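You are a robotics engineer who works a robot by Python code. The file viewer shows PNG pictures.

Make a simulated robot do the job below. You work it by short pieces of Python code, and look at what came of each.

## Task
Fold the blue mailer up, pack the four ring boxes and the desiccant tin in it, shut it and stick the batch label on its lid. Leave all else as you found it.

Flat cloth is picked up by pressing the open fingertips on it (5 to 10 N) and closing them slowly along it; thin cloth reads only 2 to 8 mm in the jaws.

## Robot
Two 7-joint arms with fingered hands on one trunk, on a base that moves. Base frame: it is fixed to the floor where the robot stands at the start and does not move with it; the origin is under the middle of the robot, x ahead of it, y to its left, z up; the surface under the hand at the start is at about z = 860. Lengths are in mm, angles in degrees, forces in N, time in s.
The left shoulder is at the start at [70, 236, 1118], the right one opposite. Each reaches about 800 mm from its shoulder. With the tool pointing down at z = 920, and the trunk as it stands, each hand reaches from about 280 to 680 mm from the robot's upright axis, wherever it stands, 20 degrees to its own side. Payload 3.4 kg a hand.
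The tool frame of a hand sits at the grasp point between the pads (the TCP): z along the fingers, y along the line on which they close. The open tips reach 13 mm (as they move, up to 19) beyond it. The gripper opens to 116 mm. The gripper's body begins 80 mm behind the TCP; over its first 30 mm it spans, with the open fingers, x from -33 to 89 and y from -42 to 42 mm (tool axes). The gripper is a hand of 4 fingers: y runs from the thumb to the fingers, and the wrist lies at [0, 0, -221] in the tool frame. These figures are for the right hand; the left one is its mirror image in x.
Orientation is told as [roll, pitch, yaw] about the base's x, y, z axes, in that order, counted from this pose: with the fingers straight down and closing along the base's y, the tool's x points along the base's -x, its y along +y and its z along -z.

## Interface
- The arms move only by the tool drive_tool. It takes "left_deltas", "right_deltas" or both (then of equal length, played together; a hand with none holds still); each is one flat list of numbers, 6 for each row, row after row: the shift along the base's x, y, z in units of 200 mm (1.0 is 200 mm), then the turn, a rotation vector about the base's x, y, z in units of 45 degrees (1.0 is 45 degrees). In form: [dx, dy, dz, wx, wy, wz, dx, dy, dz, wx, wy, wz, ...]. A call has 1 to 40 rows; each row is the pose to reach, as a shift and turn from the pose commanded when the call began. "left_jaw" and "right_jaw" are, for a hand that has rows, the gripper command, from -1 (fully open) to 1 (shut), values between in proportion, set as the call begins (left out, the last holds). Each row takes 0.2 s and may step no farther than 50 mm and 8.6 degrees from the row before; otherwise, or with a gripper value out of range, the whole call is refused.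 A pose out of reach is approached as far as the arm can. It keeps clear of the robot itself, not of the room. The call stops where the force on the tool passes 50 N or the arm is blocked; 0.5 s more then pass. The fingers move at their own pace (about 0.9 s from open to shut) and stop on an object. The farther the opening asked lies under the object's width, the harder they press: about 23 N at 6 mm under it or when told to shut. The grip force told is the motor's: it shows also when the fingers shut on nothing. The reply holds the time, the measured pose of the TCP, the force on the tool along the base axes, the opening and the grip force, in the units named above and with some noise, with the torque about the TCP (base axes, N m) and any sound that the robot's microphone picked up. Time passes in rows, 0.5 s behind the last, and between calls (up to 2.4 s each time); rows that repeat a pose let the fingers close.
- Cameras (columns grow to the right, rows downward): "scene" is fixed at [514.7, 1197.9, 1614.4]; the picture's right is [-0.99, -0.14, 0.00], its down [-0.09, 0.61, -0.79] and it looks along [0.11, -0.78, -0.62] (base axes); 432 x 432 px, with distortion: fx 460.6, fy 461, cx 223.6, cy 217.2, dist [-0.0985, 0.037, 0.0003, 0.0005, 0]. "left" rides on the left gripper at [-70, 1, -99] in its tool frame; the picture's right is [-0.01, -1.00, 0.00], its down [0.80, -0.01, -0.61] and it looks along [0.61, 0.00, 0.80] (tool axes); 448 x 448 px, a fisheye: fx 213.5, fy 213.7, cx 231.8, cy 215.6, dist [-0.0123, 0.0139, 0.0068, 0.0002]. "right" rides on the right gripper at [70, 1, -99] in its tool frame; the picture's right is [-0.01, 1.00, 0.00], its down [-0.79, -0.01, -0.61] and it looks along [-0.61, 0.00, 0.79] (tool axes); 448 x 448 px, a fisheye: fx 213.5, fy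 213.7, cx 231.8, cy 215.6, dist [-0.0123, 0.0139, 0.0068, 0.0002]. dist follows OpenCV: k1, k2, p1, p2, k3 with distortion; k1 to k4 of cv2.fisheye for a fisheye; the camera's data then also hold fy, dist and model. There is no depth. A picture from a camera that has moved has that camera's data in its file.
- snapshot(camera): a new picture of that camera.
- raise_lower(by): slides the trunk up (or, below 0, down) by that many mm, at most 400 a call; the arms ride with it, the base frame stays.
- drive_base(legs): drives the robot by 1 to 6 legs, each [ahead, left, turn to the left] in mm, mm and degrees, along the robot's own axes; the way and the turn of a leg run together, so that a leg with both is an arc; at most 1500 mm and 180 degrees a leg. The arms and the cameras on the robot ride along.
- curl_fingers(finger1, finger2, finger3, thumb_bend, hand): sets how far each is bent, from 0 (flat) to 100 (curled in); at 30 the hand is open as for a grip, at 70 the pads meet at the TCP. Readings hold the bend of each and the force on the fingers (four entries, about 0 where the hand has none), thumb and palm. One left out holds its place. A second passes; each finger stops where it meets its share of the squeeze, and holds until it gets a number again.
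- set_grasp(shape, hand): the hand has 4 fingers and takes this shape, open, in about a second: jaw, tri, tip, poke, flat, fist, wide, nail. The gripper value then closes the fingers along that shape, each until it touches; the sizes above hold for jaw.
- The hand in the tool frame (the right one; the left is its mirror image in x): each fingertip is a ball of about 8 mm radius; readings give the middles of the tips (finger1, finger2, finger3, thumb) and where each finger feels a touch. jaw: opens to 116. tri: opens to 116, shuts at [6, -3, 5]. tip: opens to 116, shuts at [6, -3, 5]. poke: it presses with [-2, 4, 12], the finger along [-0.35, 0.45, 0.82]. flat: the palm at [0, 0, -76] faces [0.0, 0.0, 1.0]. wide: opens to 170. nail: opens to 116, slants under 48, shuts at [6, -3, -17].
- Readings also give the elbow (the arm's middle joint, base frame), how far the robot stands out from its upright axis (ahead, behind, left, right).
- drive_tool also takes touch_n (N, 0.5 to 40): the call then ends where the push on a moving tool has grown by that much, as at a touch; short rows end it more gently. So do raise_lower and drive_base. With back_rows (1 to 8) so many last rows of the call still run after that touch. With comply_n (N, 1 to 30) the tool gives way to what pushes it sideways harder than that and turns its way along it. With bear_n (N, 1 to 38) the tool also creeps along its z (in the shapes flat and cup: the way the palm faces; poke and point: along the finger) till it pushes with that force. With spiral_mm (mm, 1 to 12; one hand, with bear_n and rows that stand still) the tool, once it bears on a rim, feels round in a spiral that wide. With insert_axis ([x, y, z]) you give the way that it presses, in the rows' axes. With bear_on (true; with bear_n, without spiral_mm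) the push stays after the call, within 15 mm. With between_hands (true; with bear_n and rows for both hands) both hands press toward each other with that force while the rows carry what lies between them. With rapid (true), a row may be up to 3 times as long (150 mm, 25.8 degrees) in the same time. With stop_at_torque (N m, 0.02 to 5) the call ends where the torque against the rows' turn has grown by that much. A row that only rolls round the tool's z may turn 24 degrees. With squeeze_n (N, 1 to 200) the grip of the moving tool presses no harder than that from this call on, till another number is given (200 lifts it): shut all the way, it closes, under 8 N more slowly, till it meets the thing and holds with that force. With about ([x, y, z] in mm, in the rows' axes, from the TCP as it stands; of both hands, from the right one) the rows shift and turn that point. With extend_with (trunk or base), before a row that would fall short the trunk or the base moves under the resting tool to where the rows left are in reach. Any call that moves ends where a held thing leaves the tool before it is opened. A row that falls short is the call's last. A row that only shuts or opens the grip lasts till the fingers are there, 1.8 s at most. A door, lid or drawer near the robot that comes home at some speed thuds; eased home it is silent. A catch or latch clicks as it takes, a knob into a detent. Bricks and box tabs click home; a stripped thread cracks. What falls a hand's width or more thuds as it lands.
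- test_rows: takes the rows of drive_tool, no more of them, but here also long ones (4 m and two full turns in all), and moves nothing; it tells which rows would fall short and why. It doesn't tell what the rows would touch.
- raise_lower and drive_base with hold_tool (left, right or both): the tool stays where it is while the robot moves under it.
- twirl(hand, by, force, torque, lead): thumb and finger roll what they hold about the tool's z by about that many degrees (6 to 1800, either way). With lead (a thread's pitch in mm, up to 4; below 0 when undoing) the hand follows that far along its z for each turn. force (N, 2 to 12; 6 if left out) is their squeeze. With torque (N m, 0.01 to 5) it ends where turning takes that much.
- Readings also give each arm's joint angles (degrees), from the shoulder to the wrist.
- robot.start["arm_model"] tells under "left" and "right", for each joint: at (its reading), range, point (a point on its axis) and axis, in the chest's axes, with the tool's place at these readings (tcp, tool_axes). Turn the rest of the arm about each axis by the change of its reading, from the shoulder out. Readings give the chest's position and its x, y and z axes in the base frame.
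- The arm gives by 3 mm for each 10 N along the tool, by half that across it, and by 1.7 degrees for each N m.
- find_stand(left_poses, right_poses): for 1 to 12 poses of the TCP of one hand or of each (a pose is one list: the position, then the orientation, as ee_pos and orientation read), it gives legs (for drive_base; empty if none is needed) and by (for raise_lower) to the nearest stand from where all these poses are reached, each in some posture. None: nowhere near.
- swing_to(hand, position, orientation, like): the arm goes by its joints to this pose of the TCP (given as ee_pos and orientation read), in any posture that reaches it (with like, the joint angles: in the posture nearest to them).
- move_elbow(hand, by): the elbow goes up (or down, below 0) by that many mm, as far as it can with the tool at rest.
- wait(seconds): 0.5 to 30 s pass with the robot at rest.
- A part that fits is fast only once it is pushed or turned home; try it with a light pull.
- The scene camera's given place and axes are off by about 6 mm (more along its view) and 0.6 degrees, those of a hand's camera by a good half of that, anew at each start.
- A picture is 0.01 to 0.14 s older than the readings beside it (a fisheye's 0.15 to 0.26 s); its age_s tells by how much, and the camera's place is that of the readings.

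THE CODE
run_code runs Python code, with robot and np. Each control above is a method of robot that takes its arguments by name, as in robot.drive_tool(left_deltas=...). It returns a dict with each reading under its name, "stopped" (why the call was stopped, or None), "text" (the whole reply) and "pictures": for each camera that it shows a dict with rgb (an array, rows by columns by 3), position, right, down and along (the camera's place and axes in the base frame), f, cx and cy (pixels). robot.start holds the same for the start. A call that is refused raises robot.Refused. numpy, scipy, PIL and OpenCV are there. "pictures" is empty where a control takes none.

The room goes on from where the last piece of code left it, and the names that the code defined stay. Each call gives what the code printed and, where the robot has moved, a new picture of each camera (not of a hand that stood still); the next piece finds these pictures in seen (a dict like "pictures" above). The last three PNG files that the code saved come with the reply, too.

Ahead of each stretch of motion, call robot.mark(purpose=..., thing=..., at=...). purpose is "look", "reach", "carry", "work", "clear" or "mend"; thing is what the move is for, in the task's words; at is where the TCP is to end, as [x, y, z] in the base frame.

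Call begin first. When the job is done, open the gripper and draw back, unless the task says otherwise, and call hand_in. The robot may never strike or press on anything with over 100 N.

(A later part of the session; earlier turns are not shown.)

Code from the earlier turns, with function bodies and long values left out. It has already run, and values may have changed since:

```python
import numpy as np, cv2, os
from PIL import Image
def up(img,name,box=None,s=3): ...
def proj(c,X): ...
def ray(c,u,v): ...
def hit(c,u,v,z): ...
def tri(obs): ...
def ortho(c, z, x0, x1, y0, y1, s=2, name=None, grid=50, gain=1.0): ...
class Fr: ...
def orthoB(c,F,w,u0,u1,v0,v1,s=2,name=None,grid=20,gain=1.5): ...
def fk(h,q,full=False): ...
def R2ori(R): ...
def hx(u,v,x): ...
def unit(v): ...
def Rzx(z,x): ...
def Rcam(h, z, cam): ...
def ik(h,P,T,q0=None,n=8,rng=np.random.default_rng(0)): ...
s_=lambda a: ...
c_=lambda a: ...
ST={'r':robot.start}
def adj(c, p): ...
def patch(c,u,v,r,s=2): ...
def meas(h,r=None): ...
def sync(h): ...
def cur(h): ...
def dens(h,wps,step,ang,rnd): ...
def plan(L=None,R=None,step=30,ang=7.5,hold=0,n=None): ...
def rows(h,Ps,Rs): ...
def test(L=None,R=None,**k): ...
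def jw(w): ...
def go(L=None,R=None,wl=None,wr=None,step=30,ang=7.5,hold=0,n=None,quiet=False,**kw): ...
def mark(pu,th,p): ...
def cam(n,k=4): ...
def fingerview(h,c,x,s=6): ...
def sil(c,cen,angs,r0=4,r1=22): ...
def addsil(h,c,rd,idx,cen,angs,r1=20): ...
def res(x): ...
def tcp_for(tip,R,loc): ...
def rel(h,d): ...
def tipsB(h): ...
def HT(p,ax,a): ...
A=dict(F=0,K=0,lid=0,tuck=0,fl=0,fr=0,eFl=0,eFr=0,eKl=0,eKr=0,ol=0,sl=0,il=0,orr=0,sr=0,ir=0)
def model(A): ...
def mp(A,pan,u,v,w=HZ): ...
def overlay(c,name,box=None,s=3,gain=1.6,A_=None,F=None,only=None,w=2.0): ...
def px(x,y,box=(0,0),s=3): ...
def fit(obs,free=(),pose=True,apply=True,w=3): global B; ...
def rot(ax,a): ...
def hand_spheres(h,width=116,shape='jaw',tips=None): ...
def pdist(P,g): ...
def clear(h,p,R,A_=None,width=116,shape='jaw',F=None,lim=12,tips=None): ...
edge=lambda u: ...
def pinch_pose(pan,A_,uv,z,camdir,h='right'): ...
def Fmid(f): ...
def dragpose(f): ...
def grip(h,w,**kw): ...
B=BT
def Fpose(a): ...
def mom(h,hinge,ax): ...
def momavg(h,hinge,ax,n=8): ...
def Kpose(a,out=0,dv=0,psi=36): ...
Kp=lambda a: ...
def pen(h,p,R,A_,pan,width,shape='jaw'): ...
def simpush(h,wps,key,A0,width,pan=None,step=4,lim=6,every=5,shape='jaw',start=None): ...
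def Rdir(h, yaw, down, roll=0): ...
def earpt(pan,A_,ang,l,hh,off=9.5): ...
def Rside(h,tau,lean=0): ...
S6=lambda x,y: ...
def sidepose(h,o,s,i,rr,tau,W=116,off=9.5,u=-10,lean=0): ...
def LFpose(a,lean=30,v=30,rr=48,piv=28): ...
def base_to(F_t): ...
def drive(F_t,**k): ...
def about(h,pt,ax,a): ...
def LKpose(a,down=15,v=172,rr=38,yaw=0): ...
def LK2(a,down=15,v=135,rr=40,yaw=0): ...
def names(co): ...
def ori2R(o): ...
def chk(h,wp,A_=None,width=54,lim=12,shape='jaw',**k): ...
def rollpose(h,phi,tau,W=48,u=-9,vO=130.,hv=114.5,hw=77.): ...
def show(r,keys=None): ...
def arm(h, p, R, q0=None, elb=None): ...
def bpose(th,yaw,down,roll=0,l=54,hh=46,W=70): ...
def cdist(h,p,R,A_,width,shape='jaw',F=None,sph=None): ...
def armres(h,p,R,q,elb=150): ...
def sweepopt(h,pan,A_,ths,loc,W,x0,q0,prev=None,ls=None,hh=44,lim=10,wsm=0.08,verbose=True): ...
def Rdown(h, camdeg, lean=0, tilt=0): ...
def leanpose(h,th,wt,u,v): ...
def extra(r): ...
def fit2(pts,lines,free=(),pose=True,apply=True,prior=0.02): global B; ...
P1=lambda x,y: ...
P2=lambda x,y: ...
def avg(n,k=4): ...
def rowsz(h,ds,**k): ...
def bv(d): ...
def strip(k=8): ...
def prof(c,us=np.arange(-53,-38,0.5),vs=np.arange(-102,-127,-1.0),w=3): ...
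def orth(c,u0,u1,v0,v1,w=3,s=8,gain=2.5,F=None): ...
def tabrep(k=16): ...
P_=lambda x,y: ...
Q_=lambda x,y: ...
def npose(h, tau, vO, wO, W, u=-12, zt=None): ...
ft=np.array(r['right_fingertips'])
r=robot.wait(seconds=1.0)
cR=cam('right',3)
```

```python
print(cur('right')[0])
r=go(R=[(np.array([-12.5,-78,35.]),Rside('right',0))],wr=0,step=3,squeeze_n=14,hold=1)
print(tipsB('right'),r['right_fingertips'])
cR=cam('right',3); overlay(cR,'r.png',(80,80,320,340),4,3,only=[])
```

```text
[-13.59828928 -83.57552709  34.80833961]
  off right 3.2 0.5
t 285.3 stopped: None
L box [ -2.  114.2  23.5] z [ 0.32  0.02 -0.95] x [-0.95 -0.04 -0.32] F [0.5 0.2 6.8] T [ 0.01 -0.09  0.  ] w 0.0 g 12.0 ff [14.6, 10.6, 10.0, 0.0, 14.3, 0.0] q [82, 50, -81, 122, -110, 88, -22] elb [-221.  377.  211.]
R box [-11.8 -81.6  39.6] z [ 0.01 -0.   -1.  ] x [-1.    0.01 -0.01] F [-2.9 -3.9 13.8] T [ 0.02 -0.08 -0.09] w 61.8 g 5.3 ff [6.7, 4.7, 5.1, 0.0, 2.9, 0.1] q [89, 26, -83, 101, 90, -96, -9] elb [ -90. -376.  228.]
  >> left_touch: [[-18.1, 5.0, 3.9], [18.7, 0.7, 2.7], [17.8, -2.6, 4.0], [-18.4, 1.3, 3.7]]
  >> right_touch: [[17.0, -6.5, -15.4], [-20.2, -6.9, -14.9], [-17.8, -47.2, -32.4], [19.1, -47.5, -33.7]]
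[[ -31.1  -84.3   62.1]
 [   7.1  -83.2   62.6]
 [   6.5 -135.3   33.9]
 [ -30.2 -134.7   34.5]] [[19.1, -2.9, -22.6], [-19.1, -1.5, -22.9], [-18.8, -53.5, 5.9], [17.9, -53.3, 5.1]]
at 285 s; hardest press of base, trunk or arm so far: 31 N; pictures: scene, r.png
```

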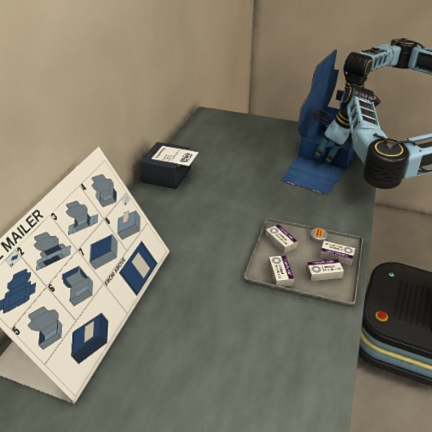

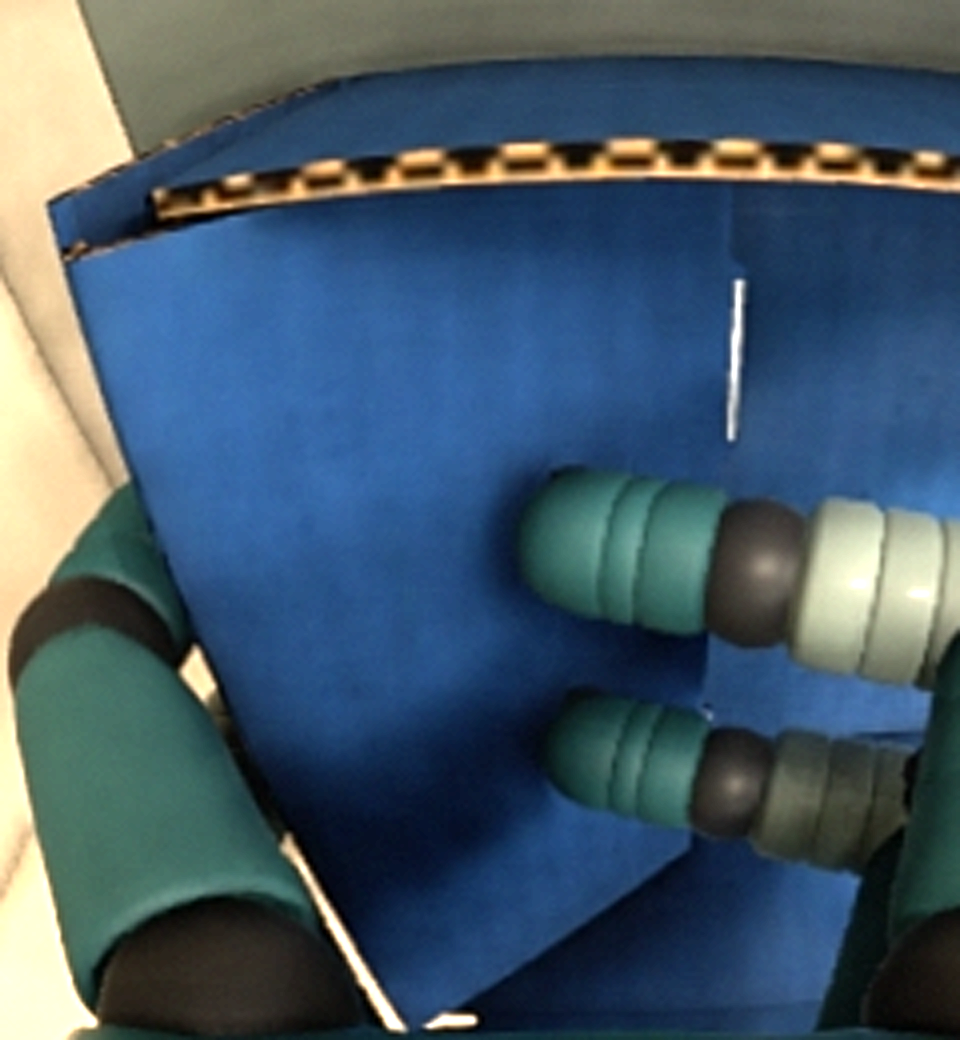

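```python
r=go(R=[(np.array([-12.5,-78,46.]),Rside('right',0))],step=4,hold=2)
print(tipsB('right'),r['right_fingertips'])
cR=cam('right',3); overlay(cR,'r.png',(80,80,320,340),4,3,only=[])
```

```text
t 287.0 stopped: None
L box [ -1.3 115.7  24.1] z [ 0.32  0.02 -0.95] x [-0.95 -0.04 -0.32] F [-0.6  0.9  8.1] T [ 0.02 -0.07 -0.01] w 0.0 g 12.1 ff [14.5, 10.4, 9.8, 0.0, 14.0, 0.0] q [82, 50, -81, 122, -110, 88, -22] elb [-221.  377.  211.]
R box [-12.1 -78.4  44.8] z [-0.    0.01 -1.  ] x [-1.    0.01  0.  ] F [-0.1 -5.4  1. ] T [ 0.34  0.05 -0.08] w 58.4 g 13.4 ff [8.8, 5.2, 10.2, 0.0, 8.6, 0.0] q [89, 26, -82, 101, 91, -97, -9] elb [ -91. -371.  230.]
  >> left_touch: [[-18.5, 4.6, 3.7], [19.2, 0.7, 3.2], [17.9, -1.8, 4.4], [-17.5, 1.8, 2.8]]
  >> right_touch: [[16.1, -7.0, -13.9], [-21.2, -9.2, -15.8], [-19.2, -43.8, -20.1], [19.0, -44.8, -21.7]]
[[ -30.8  -81.8   66.8]
 [   7.6  -82.9   67.3]
 [   7.3 -127.2   37.2]
 [ -30.4 -127.5   38.3]] [[18.7, -3.4, -22.0], [-19.7, -4.3, -22.6], [-19.8, -48.7, 7.3], [17.9, -49.3, 6.3]]
at 287 s; hardest press of base, trunk or arm so far: 31 N; pictures: scene, right, r.png
```

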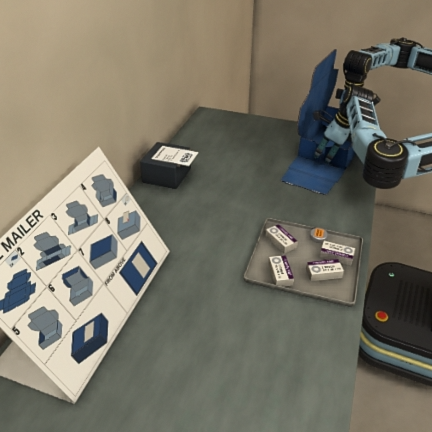

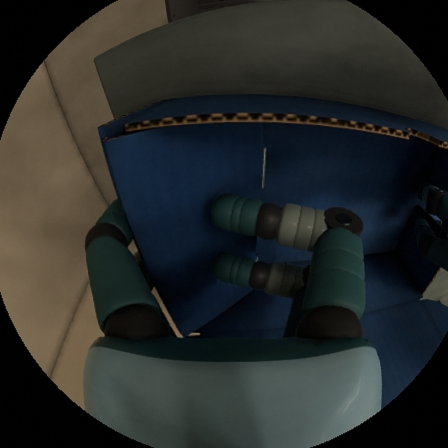

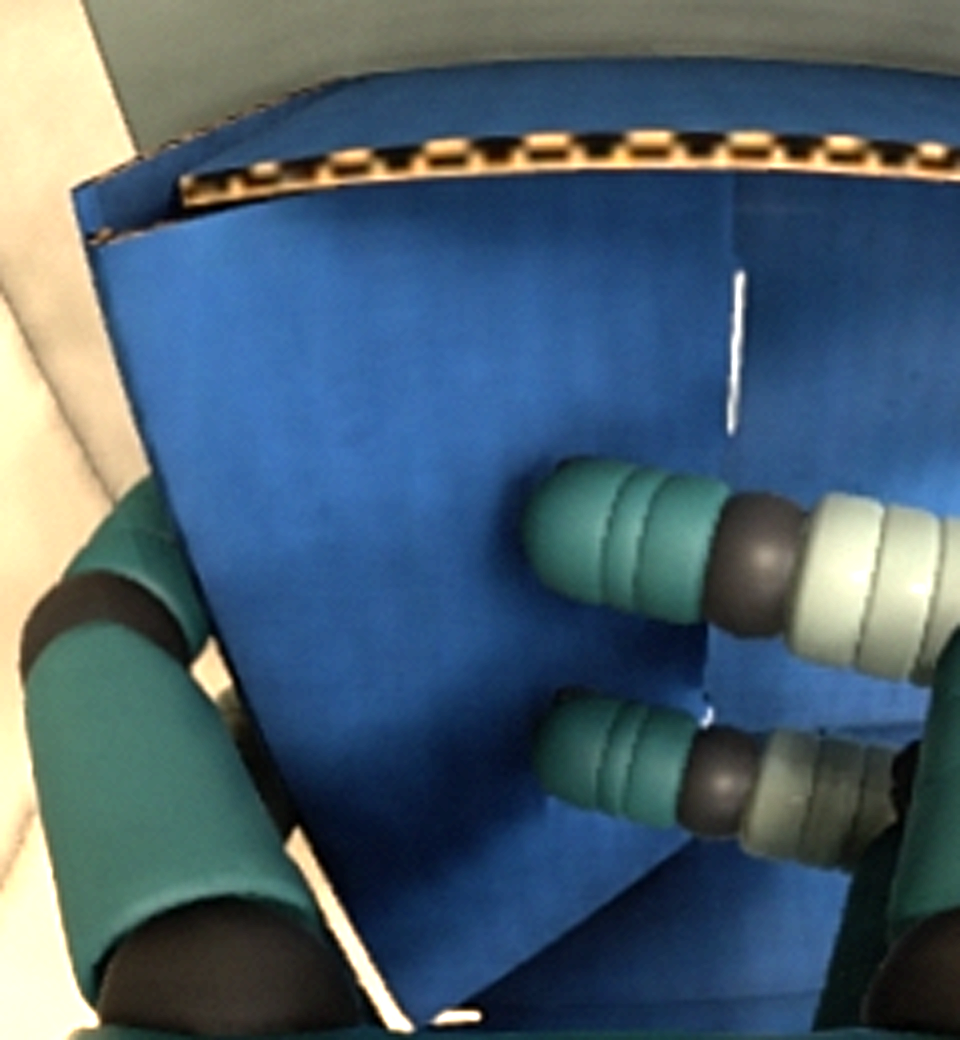

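```python
r=go(R=[(np.array([-12.5,-75,45.]),Rside('right',0))],wr=0,squeeze_n=3,step=2,hold=2)
print(tipsB('right'),r['right_fingertips'])
cR=cam('right',3); overlay(cR,'r.png',(80,80,320,340),4,3,only=[])
```

```text
t 288.5 stopped: None
L box [ -1.2 116.   24. ] z [ 0.32  0.02 -0.95] x [-0.95 -0.04 -0.32] F [-0.5  2.   8. ] T [ 0.03 -0.11 -0.04] w 0.0 g 12.4 ff [14.5, 10.7, 10.0, 0.1, 13.9, 0.1] q [82, 50, -81, 122, -110, 88, -22] elb [-221.  377.  211.]
R box [-13.4 -75.   43.8] z [-0.  0. -1.] x [-1.  0.  0.] F [-0.3 -4.7  0.3] T [0.21 0.01 0.02] w 63.2 g 2.9 ff [1.3, 1.1, 2.6, 0.0, 2.7, 0.1] q [89, 25, -83, 101, 90, -97, -9] elb [ -90. -370.  229.]
  >> left_touch: [[-18.6, 4.8, 3.4], [19.7, 1.3, 2.2], [17.8, -1.9, 3.8], [-18.1, 2.2, 3.2]]
  >> right_touch: [[15.8, -4.8, -12.3], [-21.4, -5.0, -11.4], [-19.2, -46.8, -33.0], [18.8, -46.3, -33.1]]
[[ -32.6  -75.7   63.9]
 [   4.5  -75.5   63.5]
 [   5.3 -130.    38.3]
 [ -31.4 -129.7   38. ]] [[19.3, -0.7, -20.1], [-17.8, -0.3, -19.7], [-19.0, -54.9, 5.3], [17.7, -54.8, 5.6]]
at 288 s; hardest press of base, trunk or arm so far: 31 N; pictures: scene, right, r.png
```

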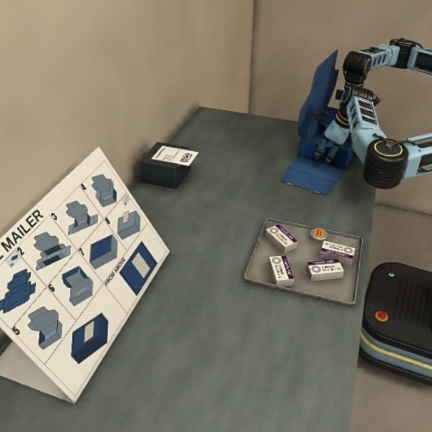

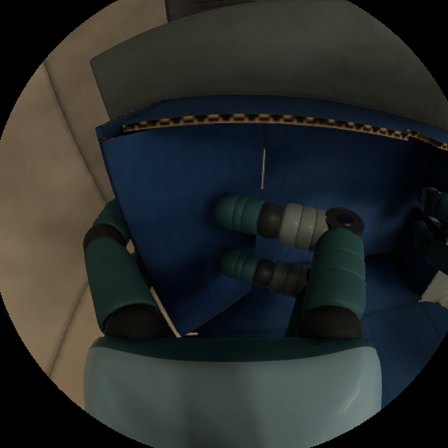

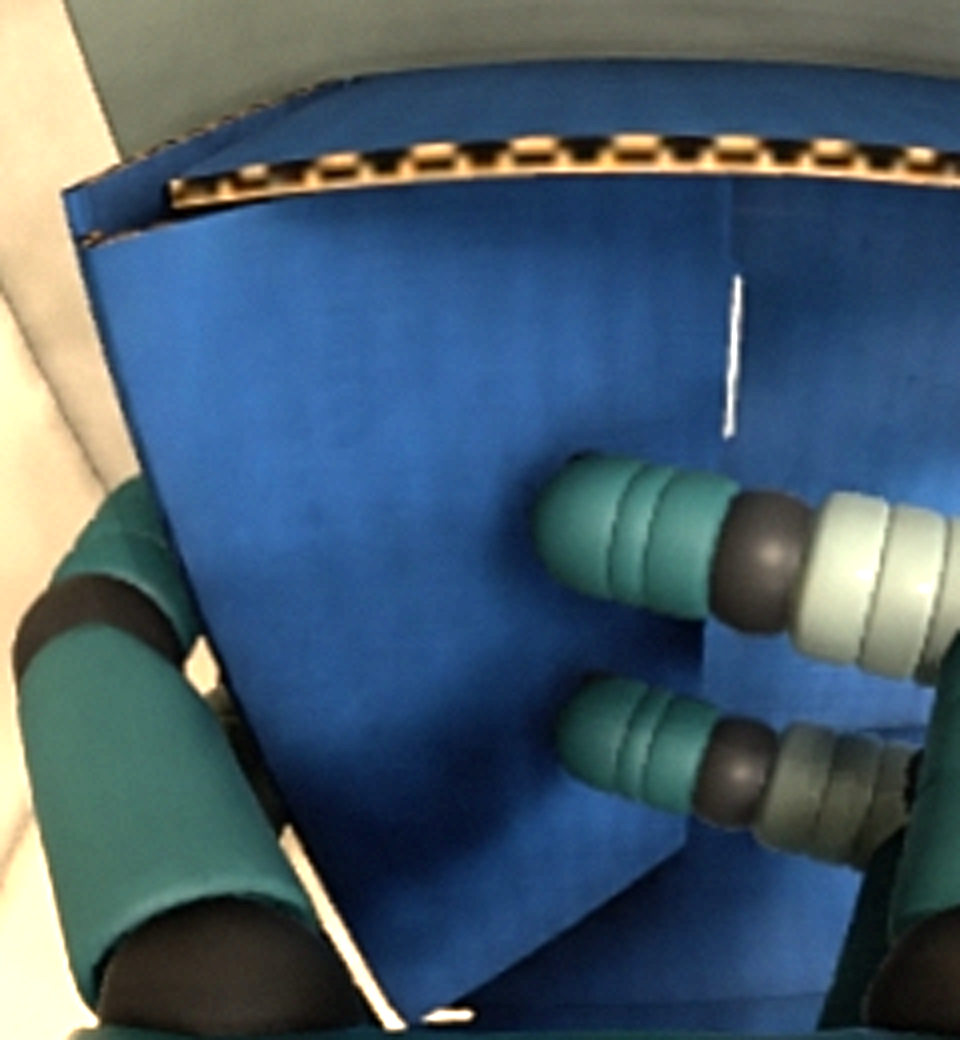

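```python
cR=cam('right',10); cL=cam('left',10)
overlay(cR,'r.png',(85,85,205,165),10,3.5,only=[])
overlay(cR,'r2.png',None,2.5,3,only=[])
overlay(cL,'l.png',(330,90,448,350),5,4,only=[])
```

```text
at 288 s; hardest press of base, trunk or arm so far: 31 N; pictures: r.png, r2.png, l.png
```

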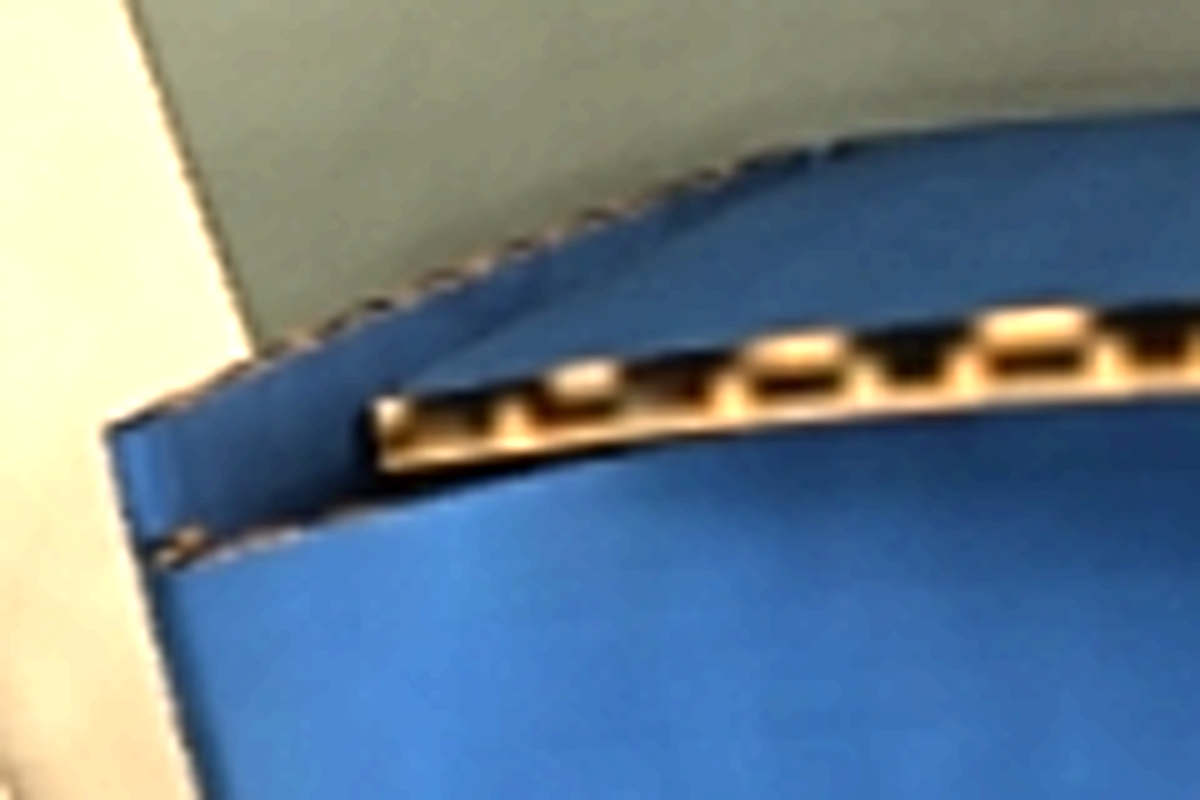

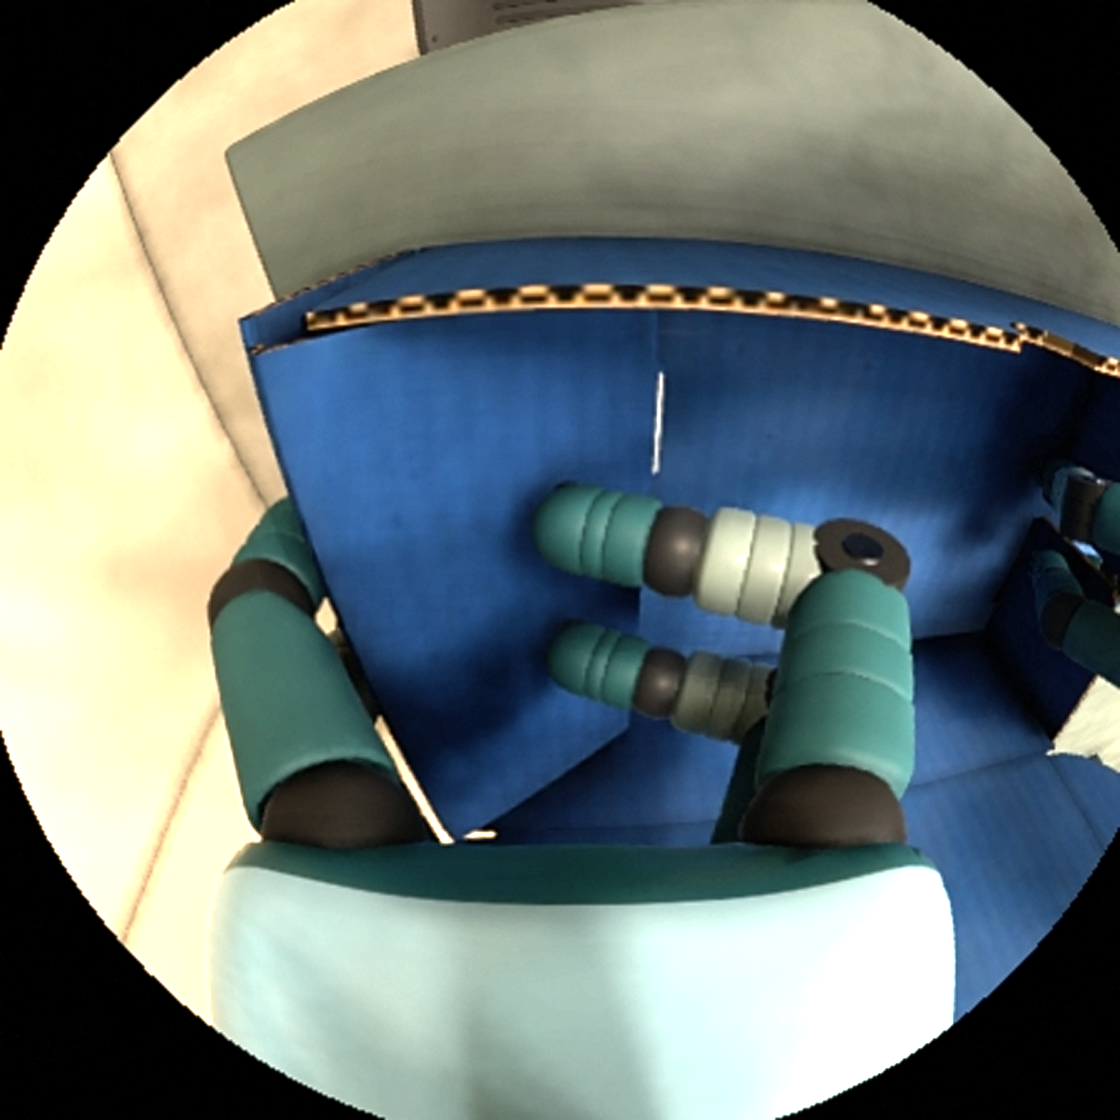

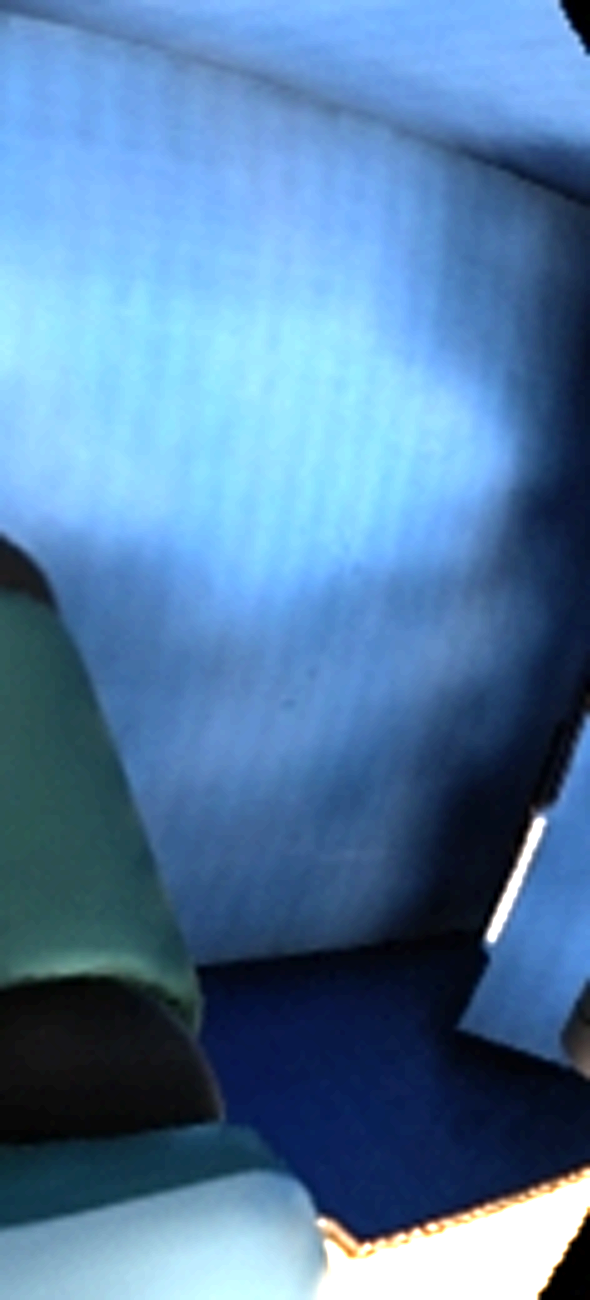

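```python
P_=lambda x,y: px(x,y,(85,85),10); Q_=lambda x,y: px(x,y,(0,0),2.5); L_=lambda x,y: px(x,y,(330,90),5)
A.update(orr=85,sr=50,ir=80)
pts=[(cR,'orr',(-78,-194,0),P_(107,428)),(cR,'F',(-150.5,-117.5,0),P_(375,400)),(cR,'F',(-77.5,-117.5,0),P_(815,160)),(cR,'ir',(-74.5,-200.5,0),P_(170,570)),(cR,'ir',(72,-272,0),Q_(631,727)),(cR,'ir',(74.5,-200.5,0),Q_(452,841)),
(cR,'F',(-150.5,-11,0),Q_(1021,326)),(cL,'ir',(-72,-272,0),L_(457,1030)),(cR,'K',(150.5,117.5,3),Q_(1052,751))]
lines=[(cR,'F',(-150.5,-117.5,0),(-150.5,-20,0),[Q_(500,287),Q_(700,288),Q_(900,311)]),(cR,'F',(-77.5,-117.5,0),(-77.5,0,0),[Q_(500,238),Q_(700,240),Q_(900,265)]),(cR,'base',(75.5,-100,3),(75.5,100,3),[Q_(760,655),Q_(930,638),Q_(980,632)]),
(cR,'K',(150.5,-100,3),(150.5,100,3),[Q_(600,832),Q_(700,825),Q_(930,782),Q_(1030,757)])]
fit2(pts,lines,free=('orr','sr','ir','F','K'),apply=True)
overlay(cR,'r2.png',None,2.5,3,w=1.5); print(B.o,B.a)
import matplotlib; matplotlib.use('Agg')
```

```text
fit [1.  6.4 0.1] {'orr': 84.0, 'sr': 42.0, 'ir': 87.6, 'F': 90.7, 'K': 84.7} res [ 0.6  2.7  0.1 -0.1  6.5 -2.6  0.3  0.4 -0.3  0.1 -0.4 -4.9 -8.6  0.9  0.2  0.2 -4.5  0.6 -0.5  0.5  0.9 -0.6  0.7  0.3  3.2  2.1  2.   3.3  2.5 -0.1  0.4]
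[ 325.35524776 -155.94458034  860.        ] -21.477643244752873
Traceback (most recent call last):
  File "code151", line 9, in <module>
    import matplotlib; matplotlib.use('Agg')
    ^^^^^^^^^^^^^^^^^
ModuleNotFoundError: No module named 'matplotlib'
at 288 s; hardest press of base, trunk or arm so far: 31 N; pictures: r2.png
```

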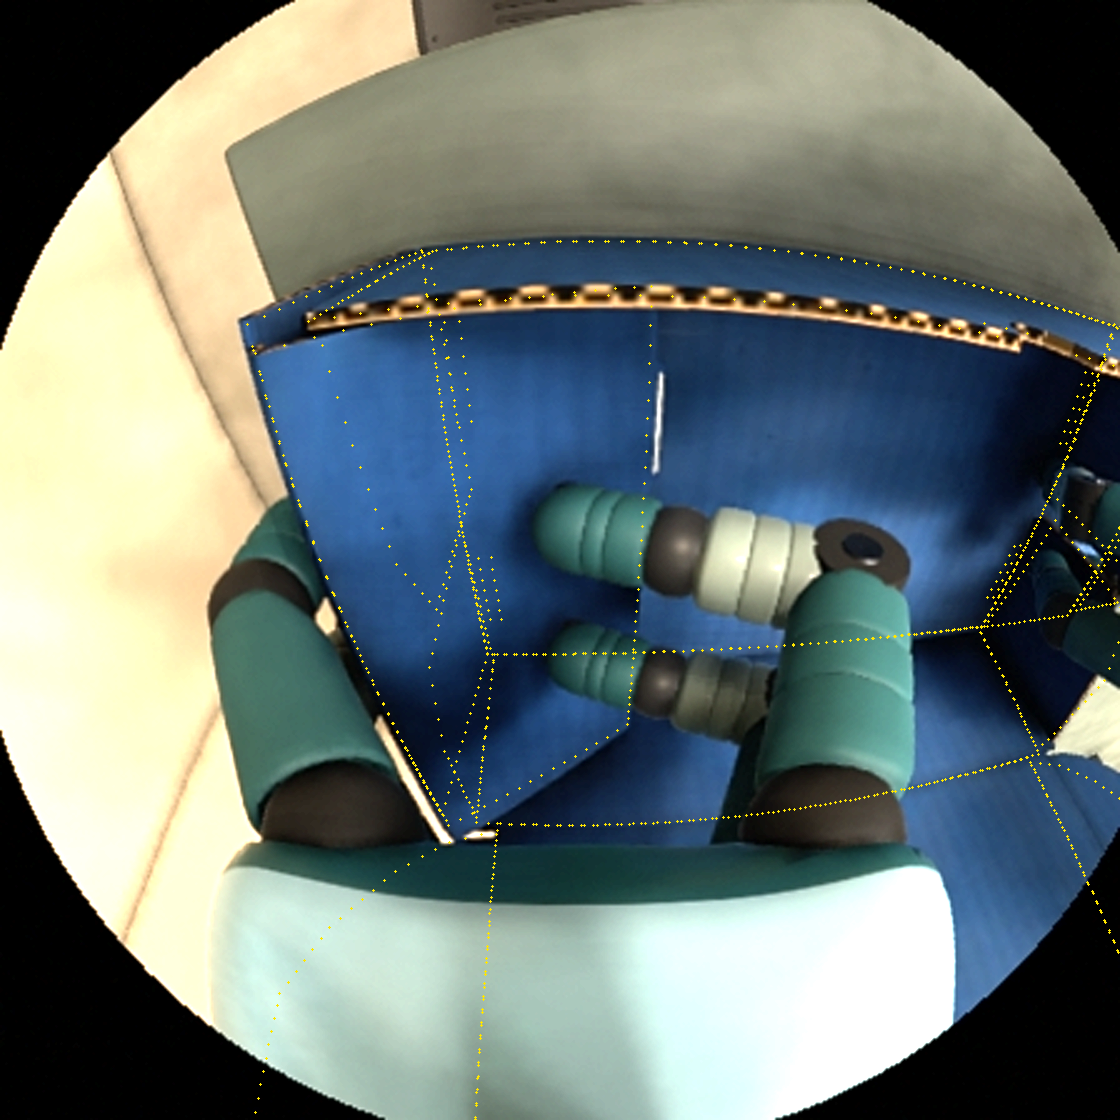

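```python
print(cur('right')[0])
r=go(R=[(np.array([-14,-74.5,52.]),Rside('right',9))],n=2,hold=1)
print(tipsB('right'),r['right_fingertips'])
cR=cam('right',3); overlay(cR,'r.png',(80,80,320,340),4,3,only=[])
```

```text
[-13.95532514 -81.13026668  44.61227611]
t 289.4 stopped: None
L box [ -1.9 109.6  24. ] z [ 0.32  0.02 -0.95] x [-0.95 -0.04 -0.32] F [-0.1  2.5  9.4] T [-0.   -0.08 -0.07] w 0.0 g 12.1 ff [14.5, 10.9, 10.2, 0.1, 14.1, 0.0] q [82, 50, -81, 122, -110, 88, -22] elb [-219.  371.  208.]
R box [-15.4 -75.4  50.9] z [-0.    0.15 -0.99] x [-1.  0.  0.] F [-0.  -5.9  1.4] T [ 0.03 -0.03 -0.03] w 62.9 g 2.6 ff [0.1, 0.0, 3.0, 0.1, 2.9, 0.1] q [86, 30, -79, 105, 91, -91, -10] elb [ -96. -396.  221.]
  >> left_touch: [[-19.3, 5.2, 3.7], [20.9, 0.5, 3.4], [16.4, -1.5, 4.3], [-18.0, 1.3, 3.5]]
  >> right_touch: [-, -, [-18.8, -48.2, -17.7], [17.9, -47.9, -19.2]]
[[ -34.8  -79.1   69.7]
 [   3.4  -78.1   69.9]
 [   3.7 -131.1   37.8]
 [ -32.9 -130.6   37.5]] [[19.4, -0.8, -19.1], [-18.8, 0.2, -19.2], [-19.2, -57.0, 4.6], [17.4, -56.6, 5.0]]
at 289 s; hardest press of base, trunk or arm so far: 31 N; pictures: scene, right, r.png
```

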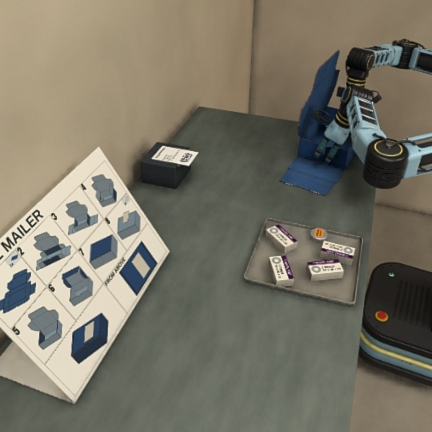

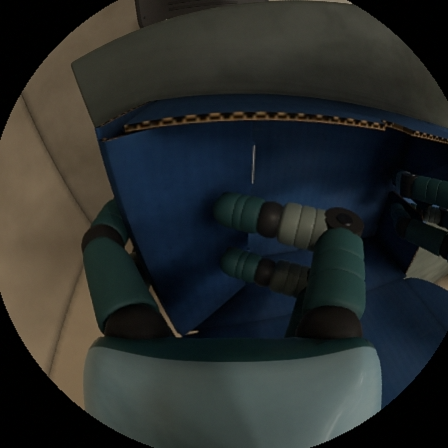

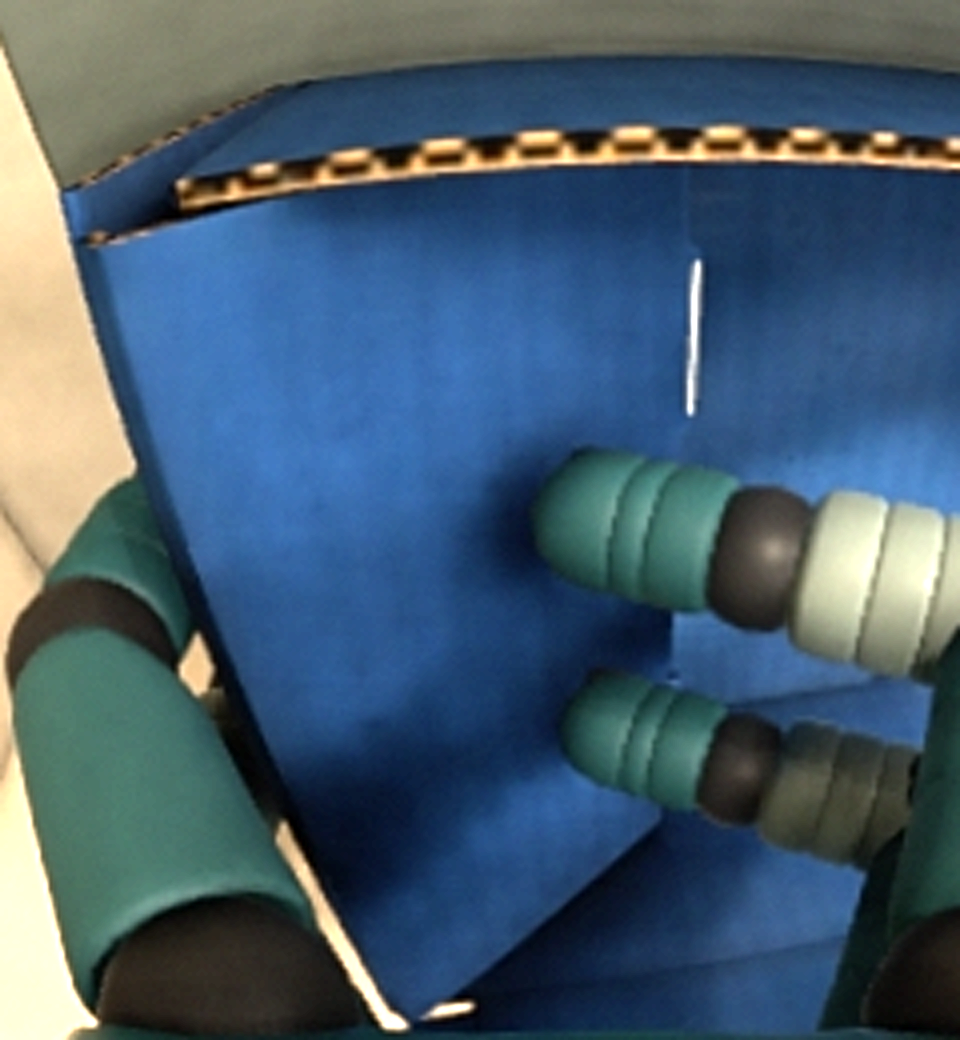

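```python
cR=cam('right',16)
im=cv2.resize(np.ascontiguousarray(cR['rgb'][280:345,150:270]),None,fx=10,fy=10,interpolation=cv2.INTER_CUBIC).astype(float)
Image.fromarray(np.clip(255*(im/90).clip(0,1)**0.6,0,255).astype(np.uint8)).save('r.png')
cL=cam('left',10)
overlay(cL,'l.png',(200,0,448,200),4,3,only=[])
cS=cam('scene',10); overlay(cS,'s.png',(280,40,390,200),7,1.8,only=[])
```

```text
at 289 s; hardest press of base, trunk or arm so far: 31 N; pictures: r.png, l.png, s.png
```

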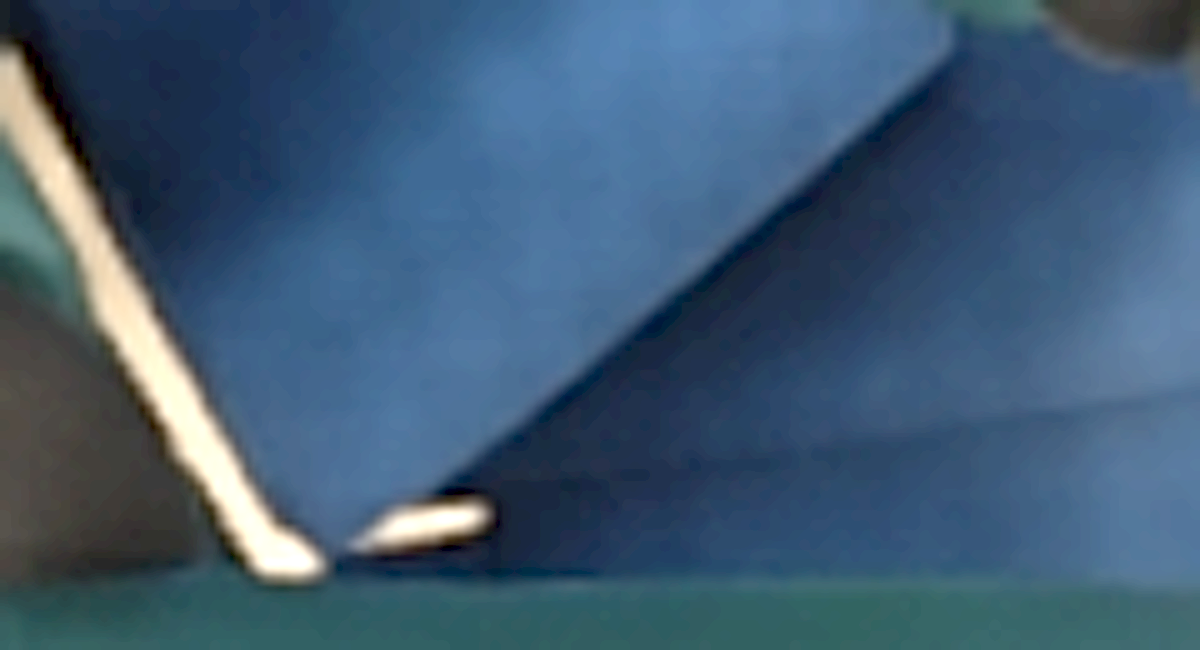

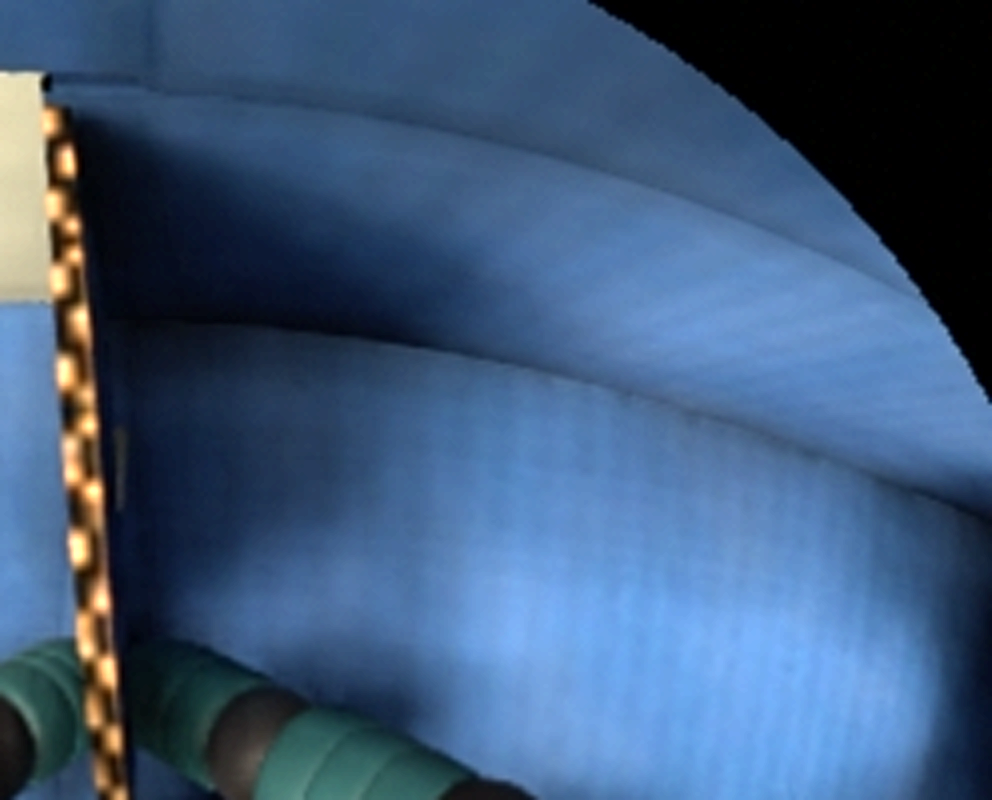

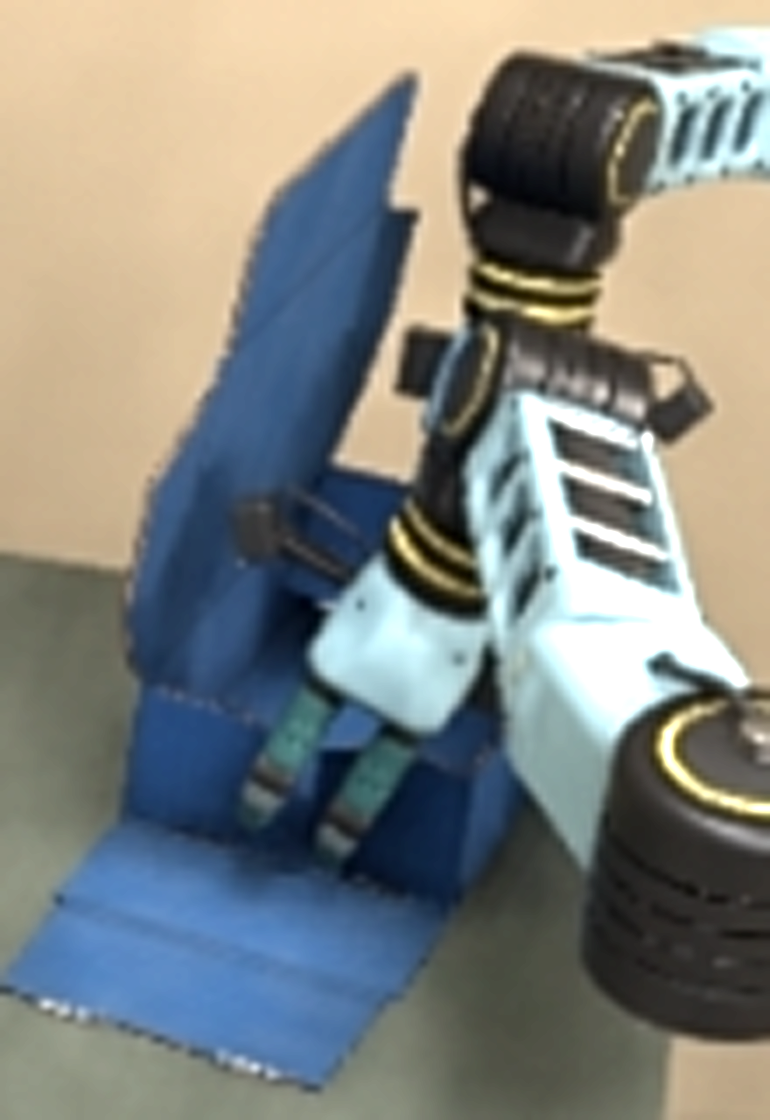

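```python
mark('mend','right inner wall of the blue mailer',rel('right',[0,-3,0]))
r=go(L=[(rel('left',[0,0,5]),None)],R=[(rel('right',[0,-3,0]),None)],n=2,hold=1)
print(tipsB('right'),r['right_fingertips'])
cR=cam('right',4); overlay(cR,'r.png',(80,80,320,345),4,3,only=[])
```

```text
off left 4.4 0.4
t 290.2 stopped: None
L box [ -1.9 109.5  23.5] z [ 0.31  0.02 -0.95] x [-0.95 -0.04 -0.31] F [-0.2  2.3  0.4] T [ 0.01  0.06 -0.02] w 0.0 g 11.6 ff [12.7, 10.6, 9.9, 0.0, 12.2, 0.0] q [83, 50, -81, 122, -109, 89, -22] elb [-219.  370.  210.]
R box [-13.9 -76.6  50.5] z [-0.    0.15 -0.99] x [-1.  0.  0.] F [-0.3 -2.6 -0.4] T [ 0.01 -0.02  0.  ] w 62.4 g 2.8 ff [0.1, 0.1, 1.3, 0.0, 1.0, 0.0] q [86, 30, -79, 105, 91, -91, -11] elb [-101. -399.  224.]
  >> left_touch: [[-19.2, 4.7, 4.0], [20.6, 1.0, 3.6], [16.6, -2.4, 3.2], [-17.8, 1.0, 4.0]]
  >> right_touch: [-, -, [-18.6, -47.0, -12.5], [19.3, -46.4, -13.5]]
[[ -33.3  -80.2   69.3]
 [   4.9  -79.2   69.5]
 [   4.9 -131.2   37.4]
 [ -32.7 -131.2   37. ]] [[19.4, -0.8, -19.1], [-18.8, 0.2, -19.2], [-18.8, -56.0, 4.7], [18.8, -56.1, 5.2]]
at 290 s; hardest press of base, trunk or arm so far: 31 N; pictures: scene, r.png
```

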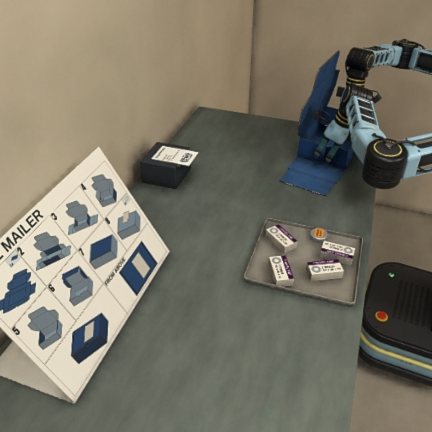

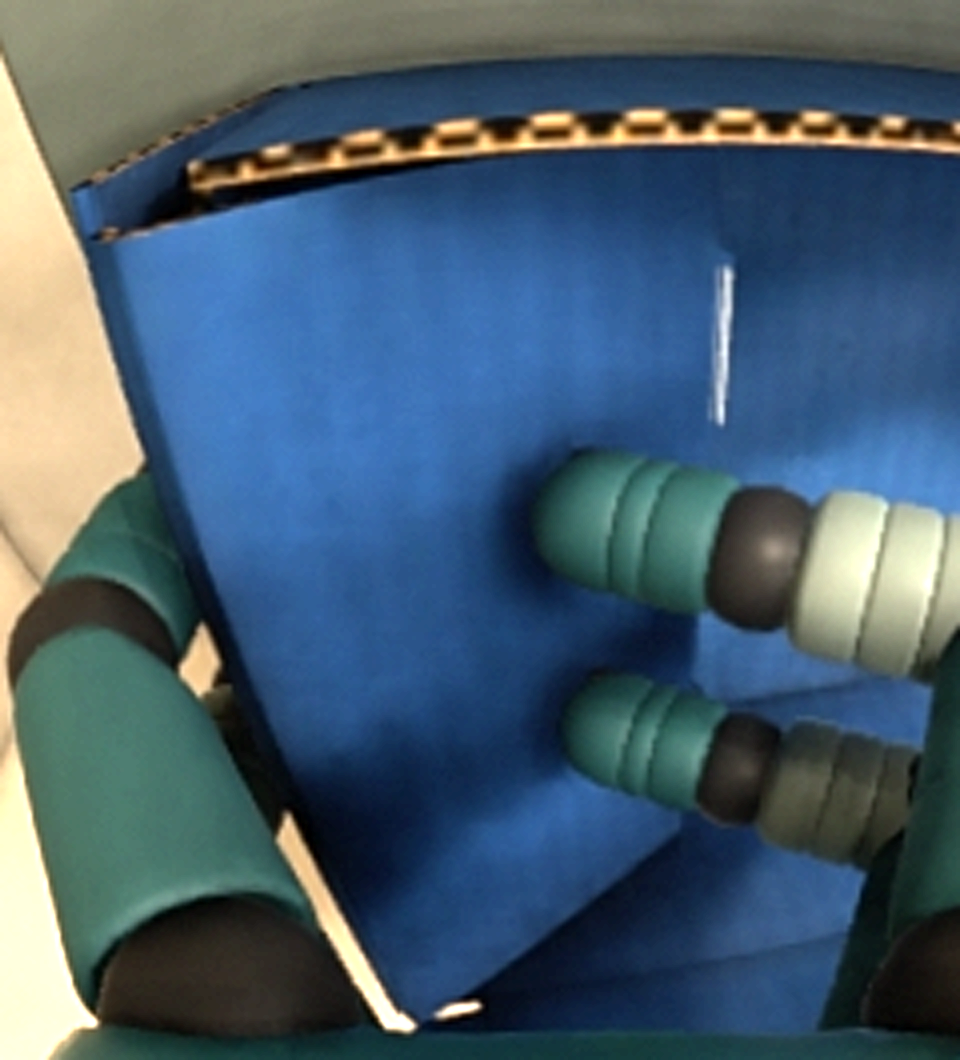

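```python
cR2=cam('right',12)
overlay(cR2,'r.png',(80,80,320,345),4,3,only=[])
im=cv2.resize(np.ascontiguousarray(cR2['rgb'][280:345,150:270]),None,fx=10,fy=10,interpolation=cv2.INTER_CUBIC).astype(float)
Image.fromarray(np.clip(255*(im/90).clip(0,1)**0.6,0,255).astype(np.uint8)).save('r2.png')
overlay(cR2,'r3.png',(85,85,205,165),10,3.5,only=[])
```

```text
at 290 s; hardest press of base, trunk or arm so far: 31 N; pictures: r.png, r2.png, r3.png
```

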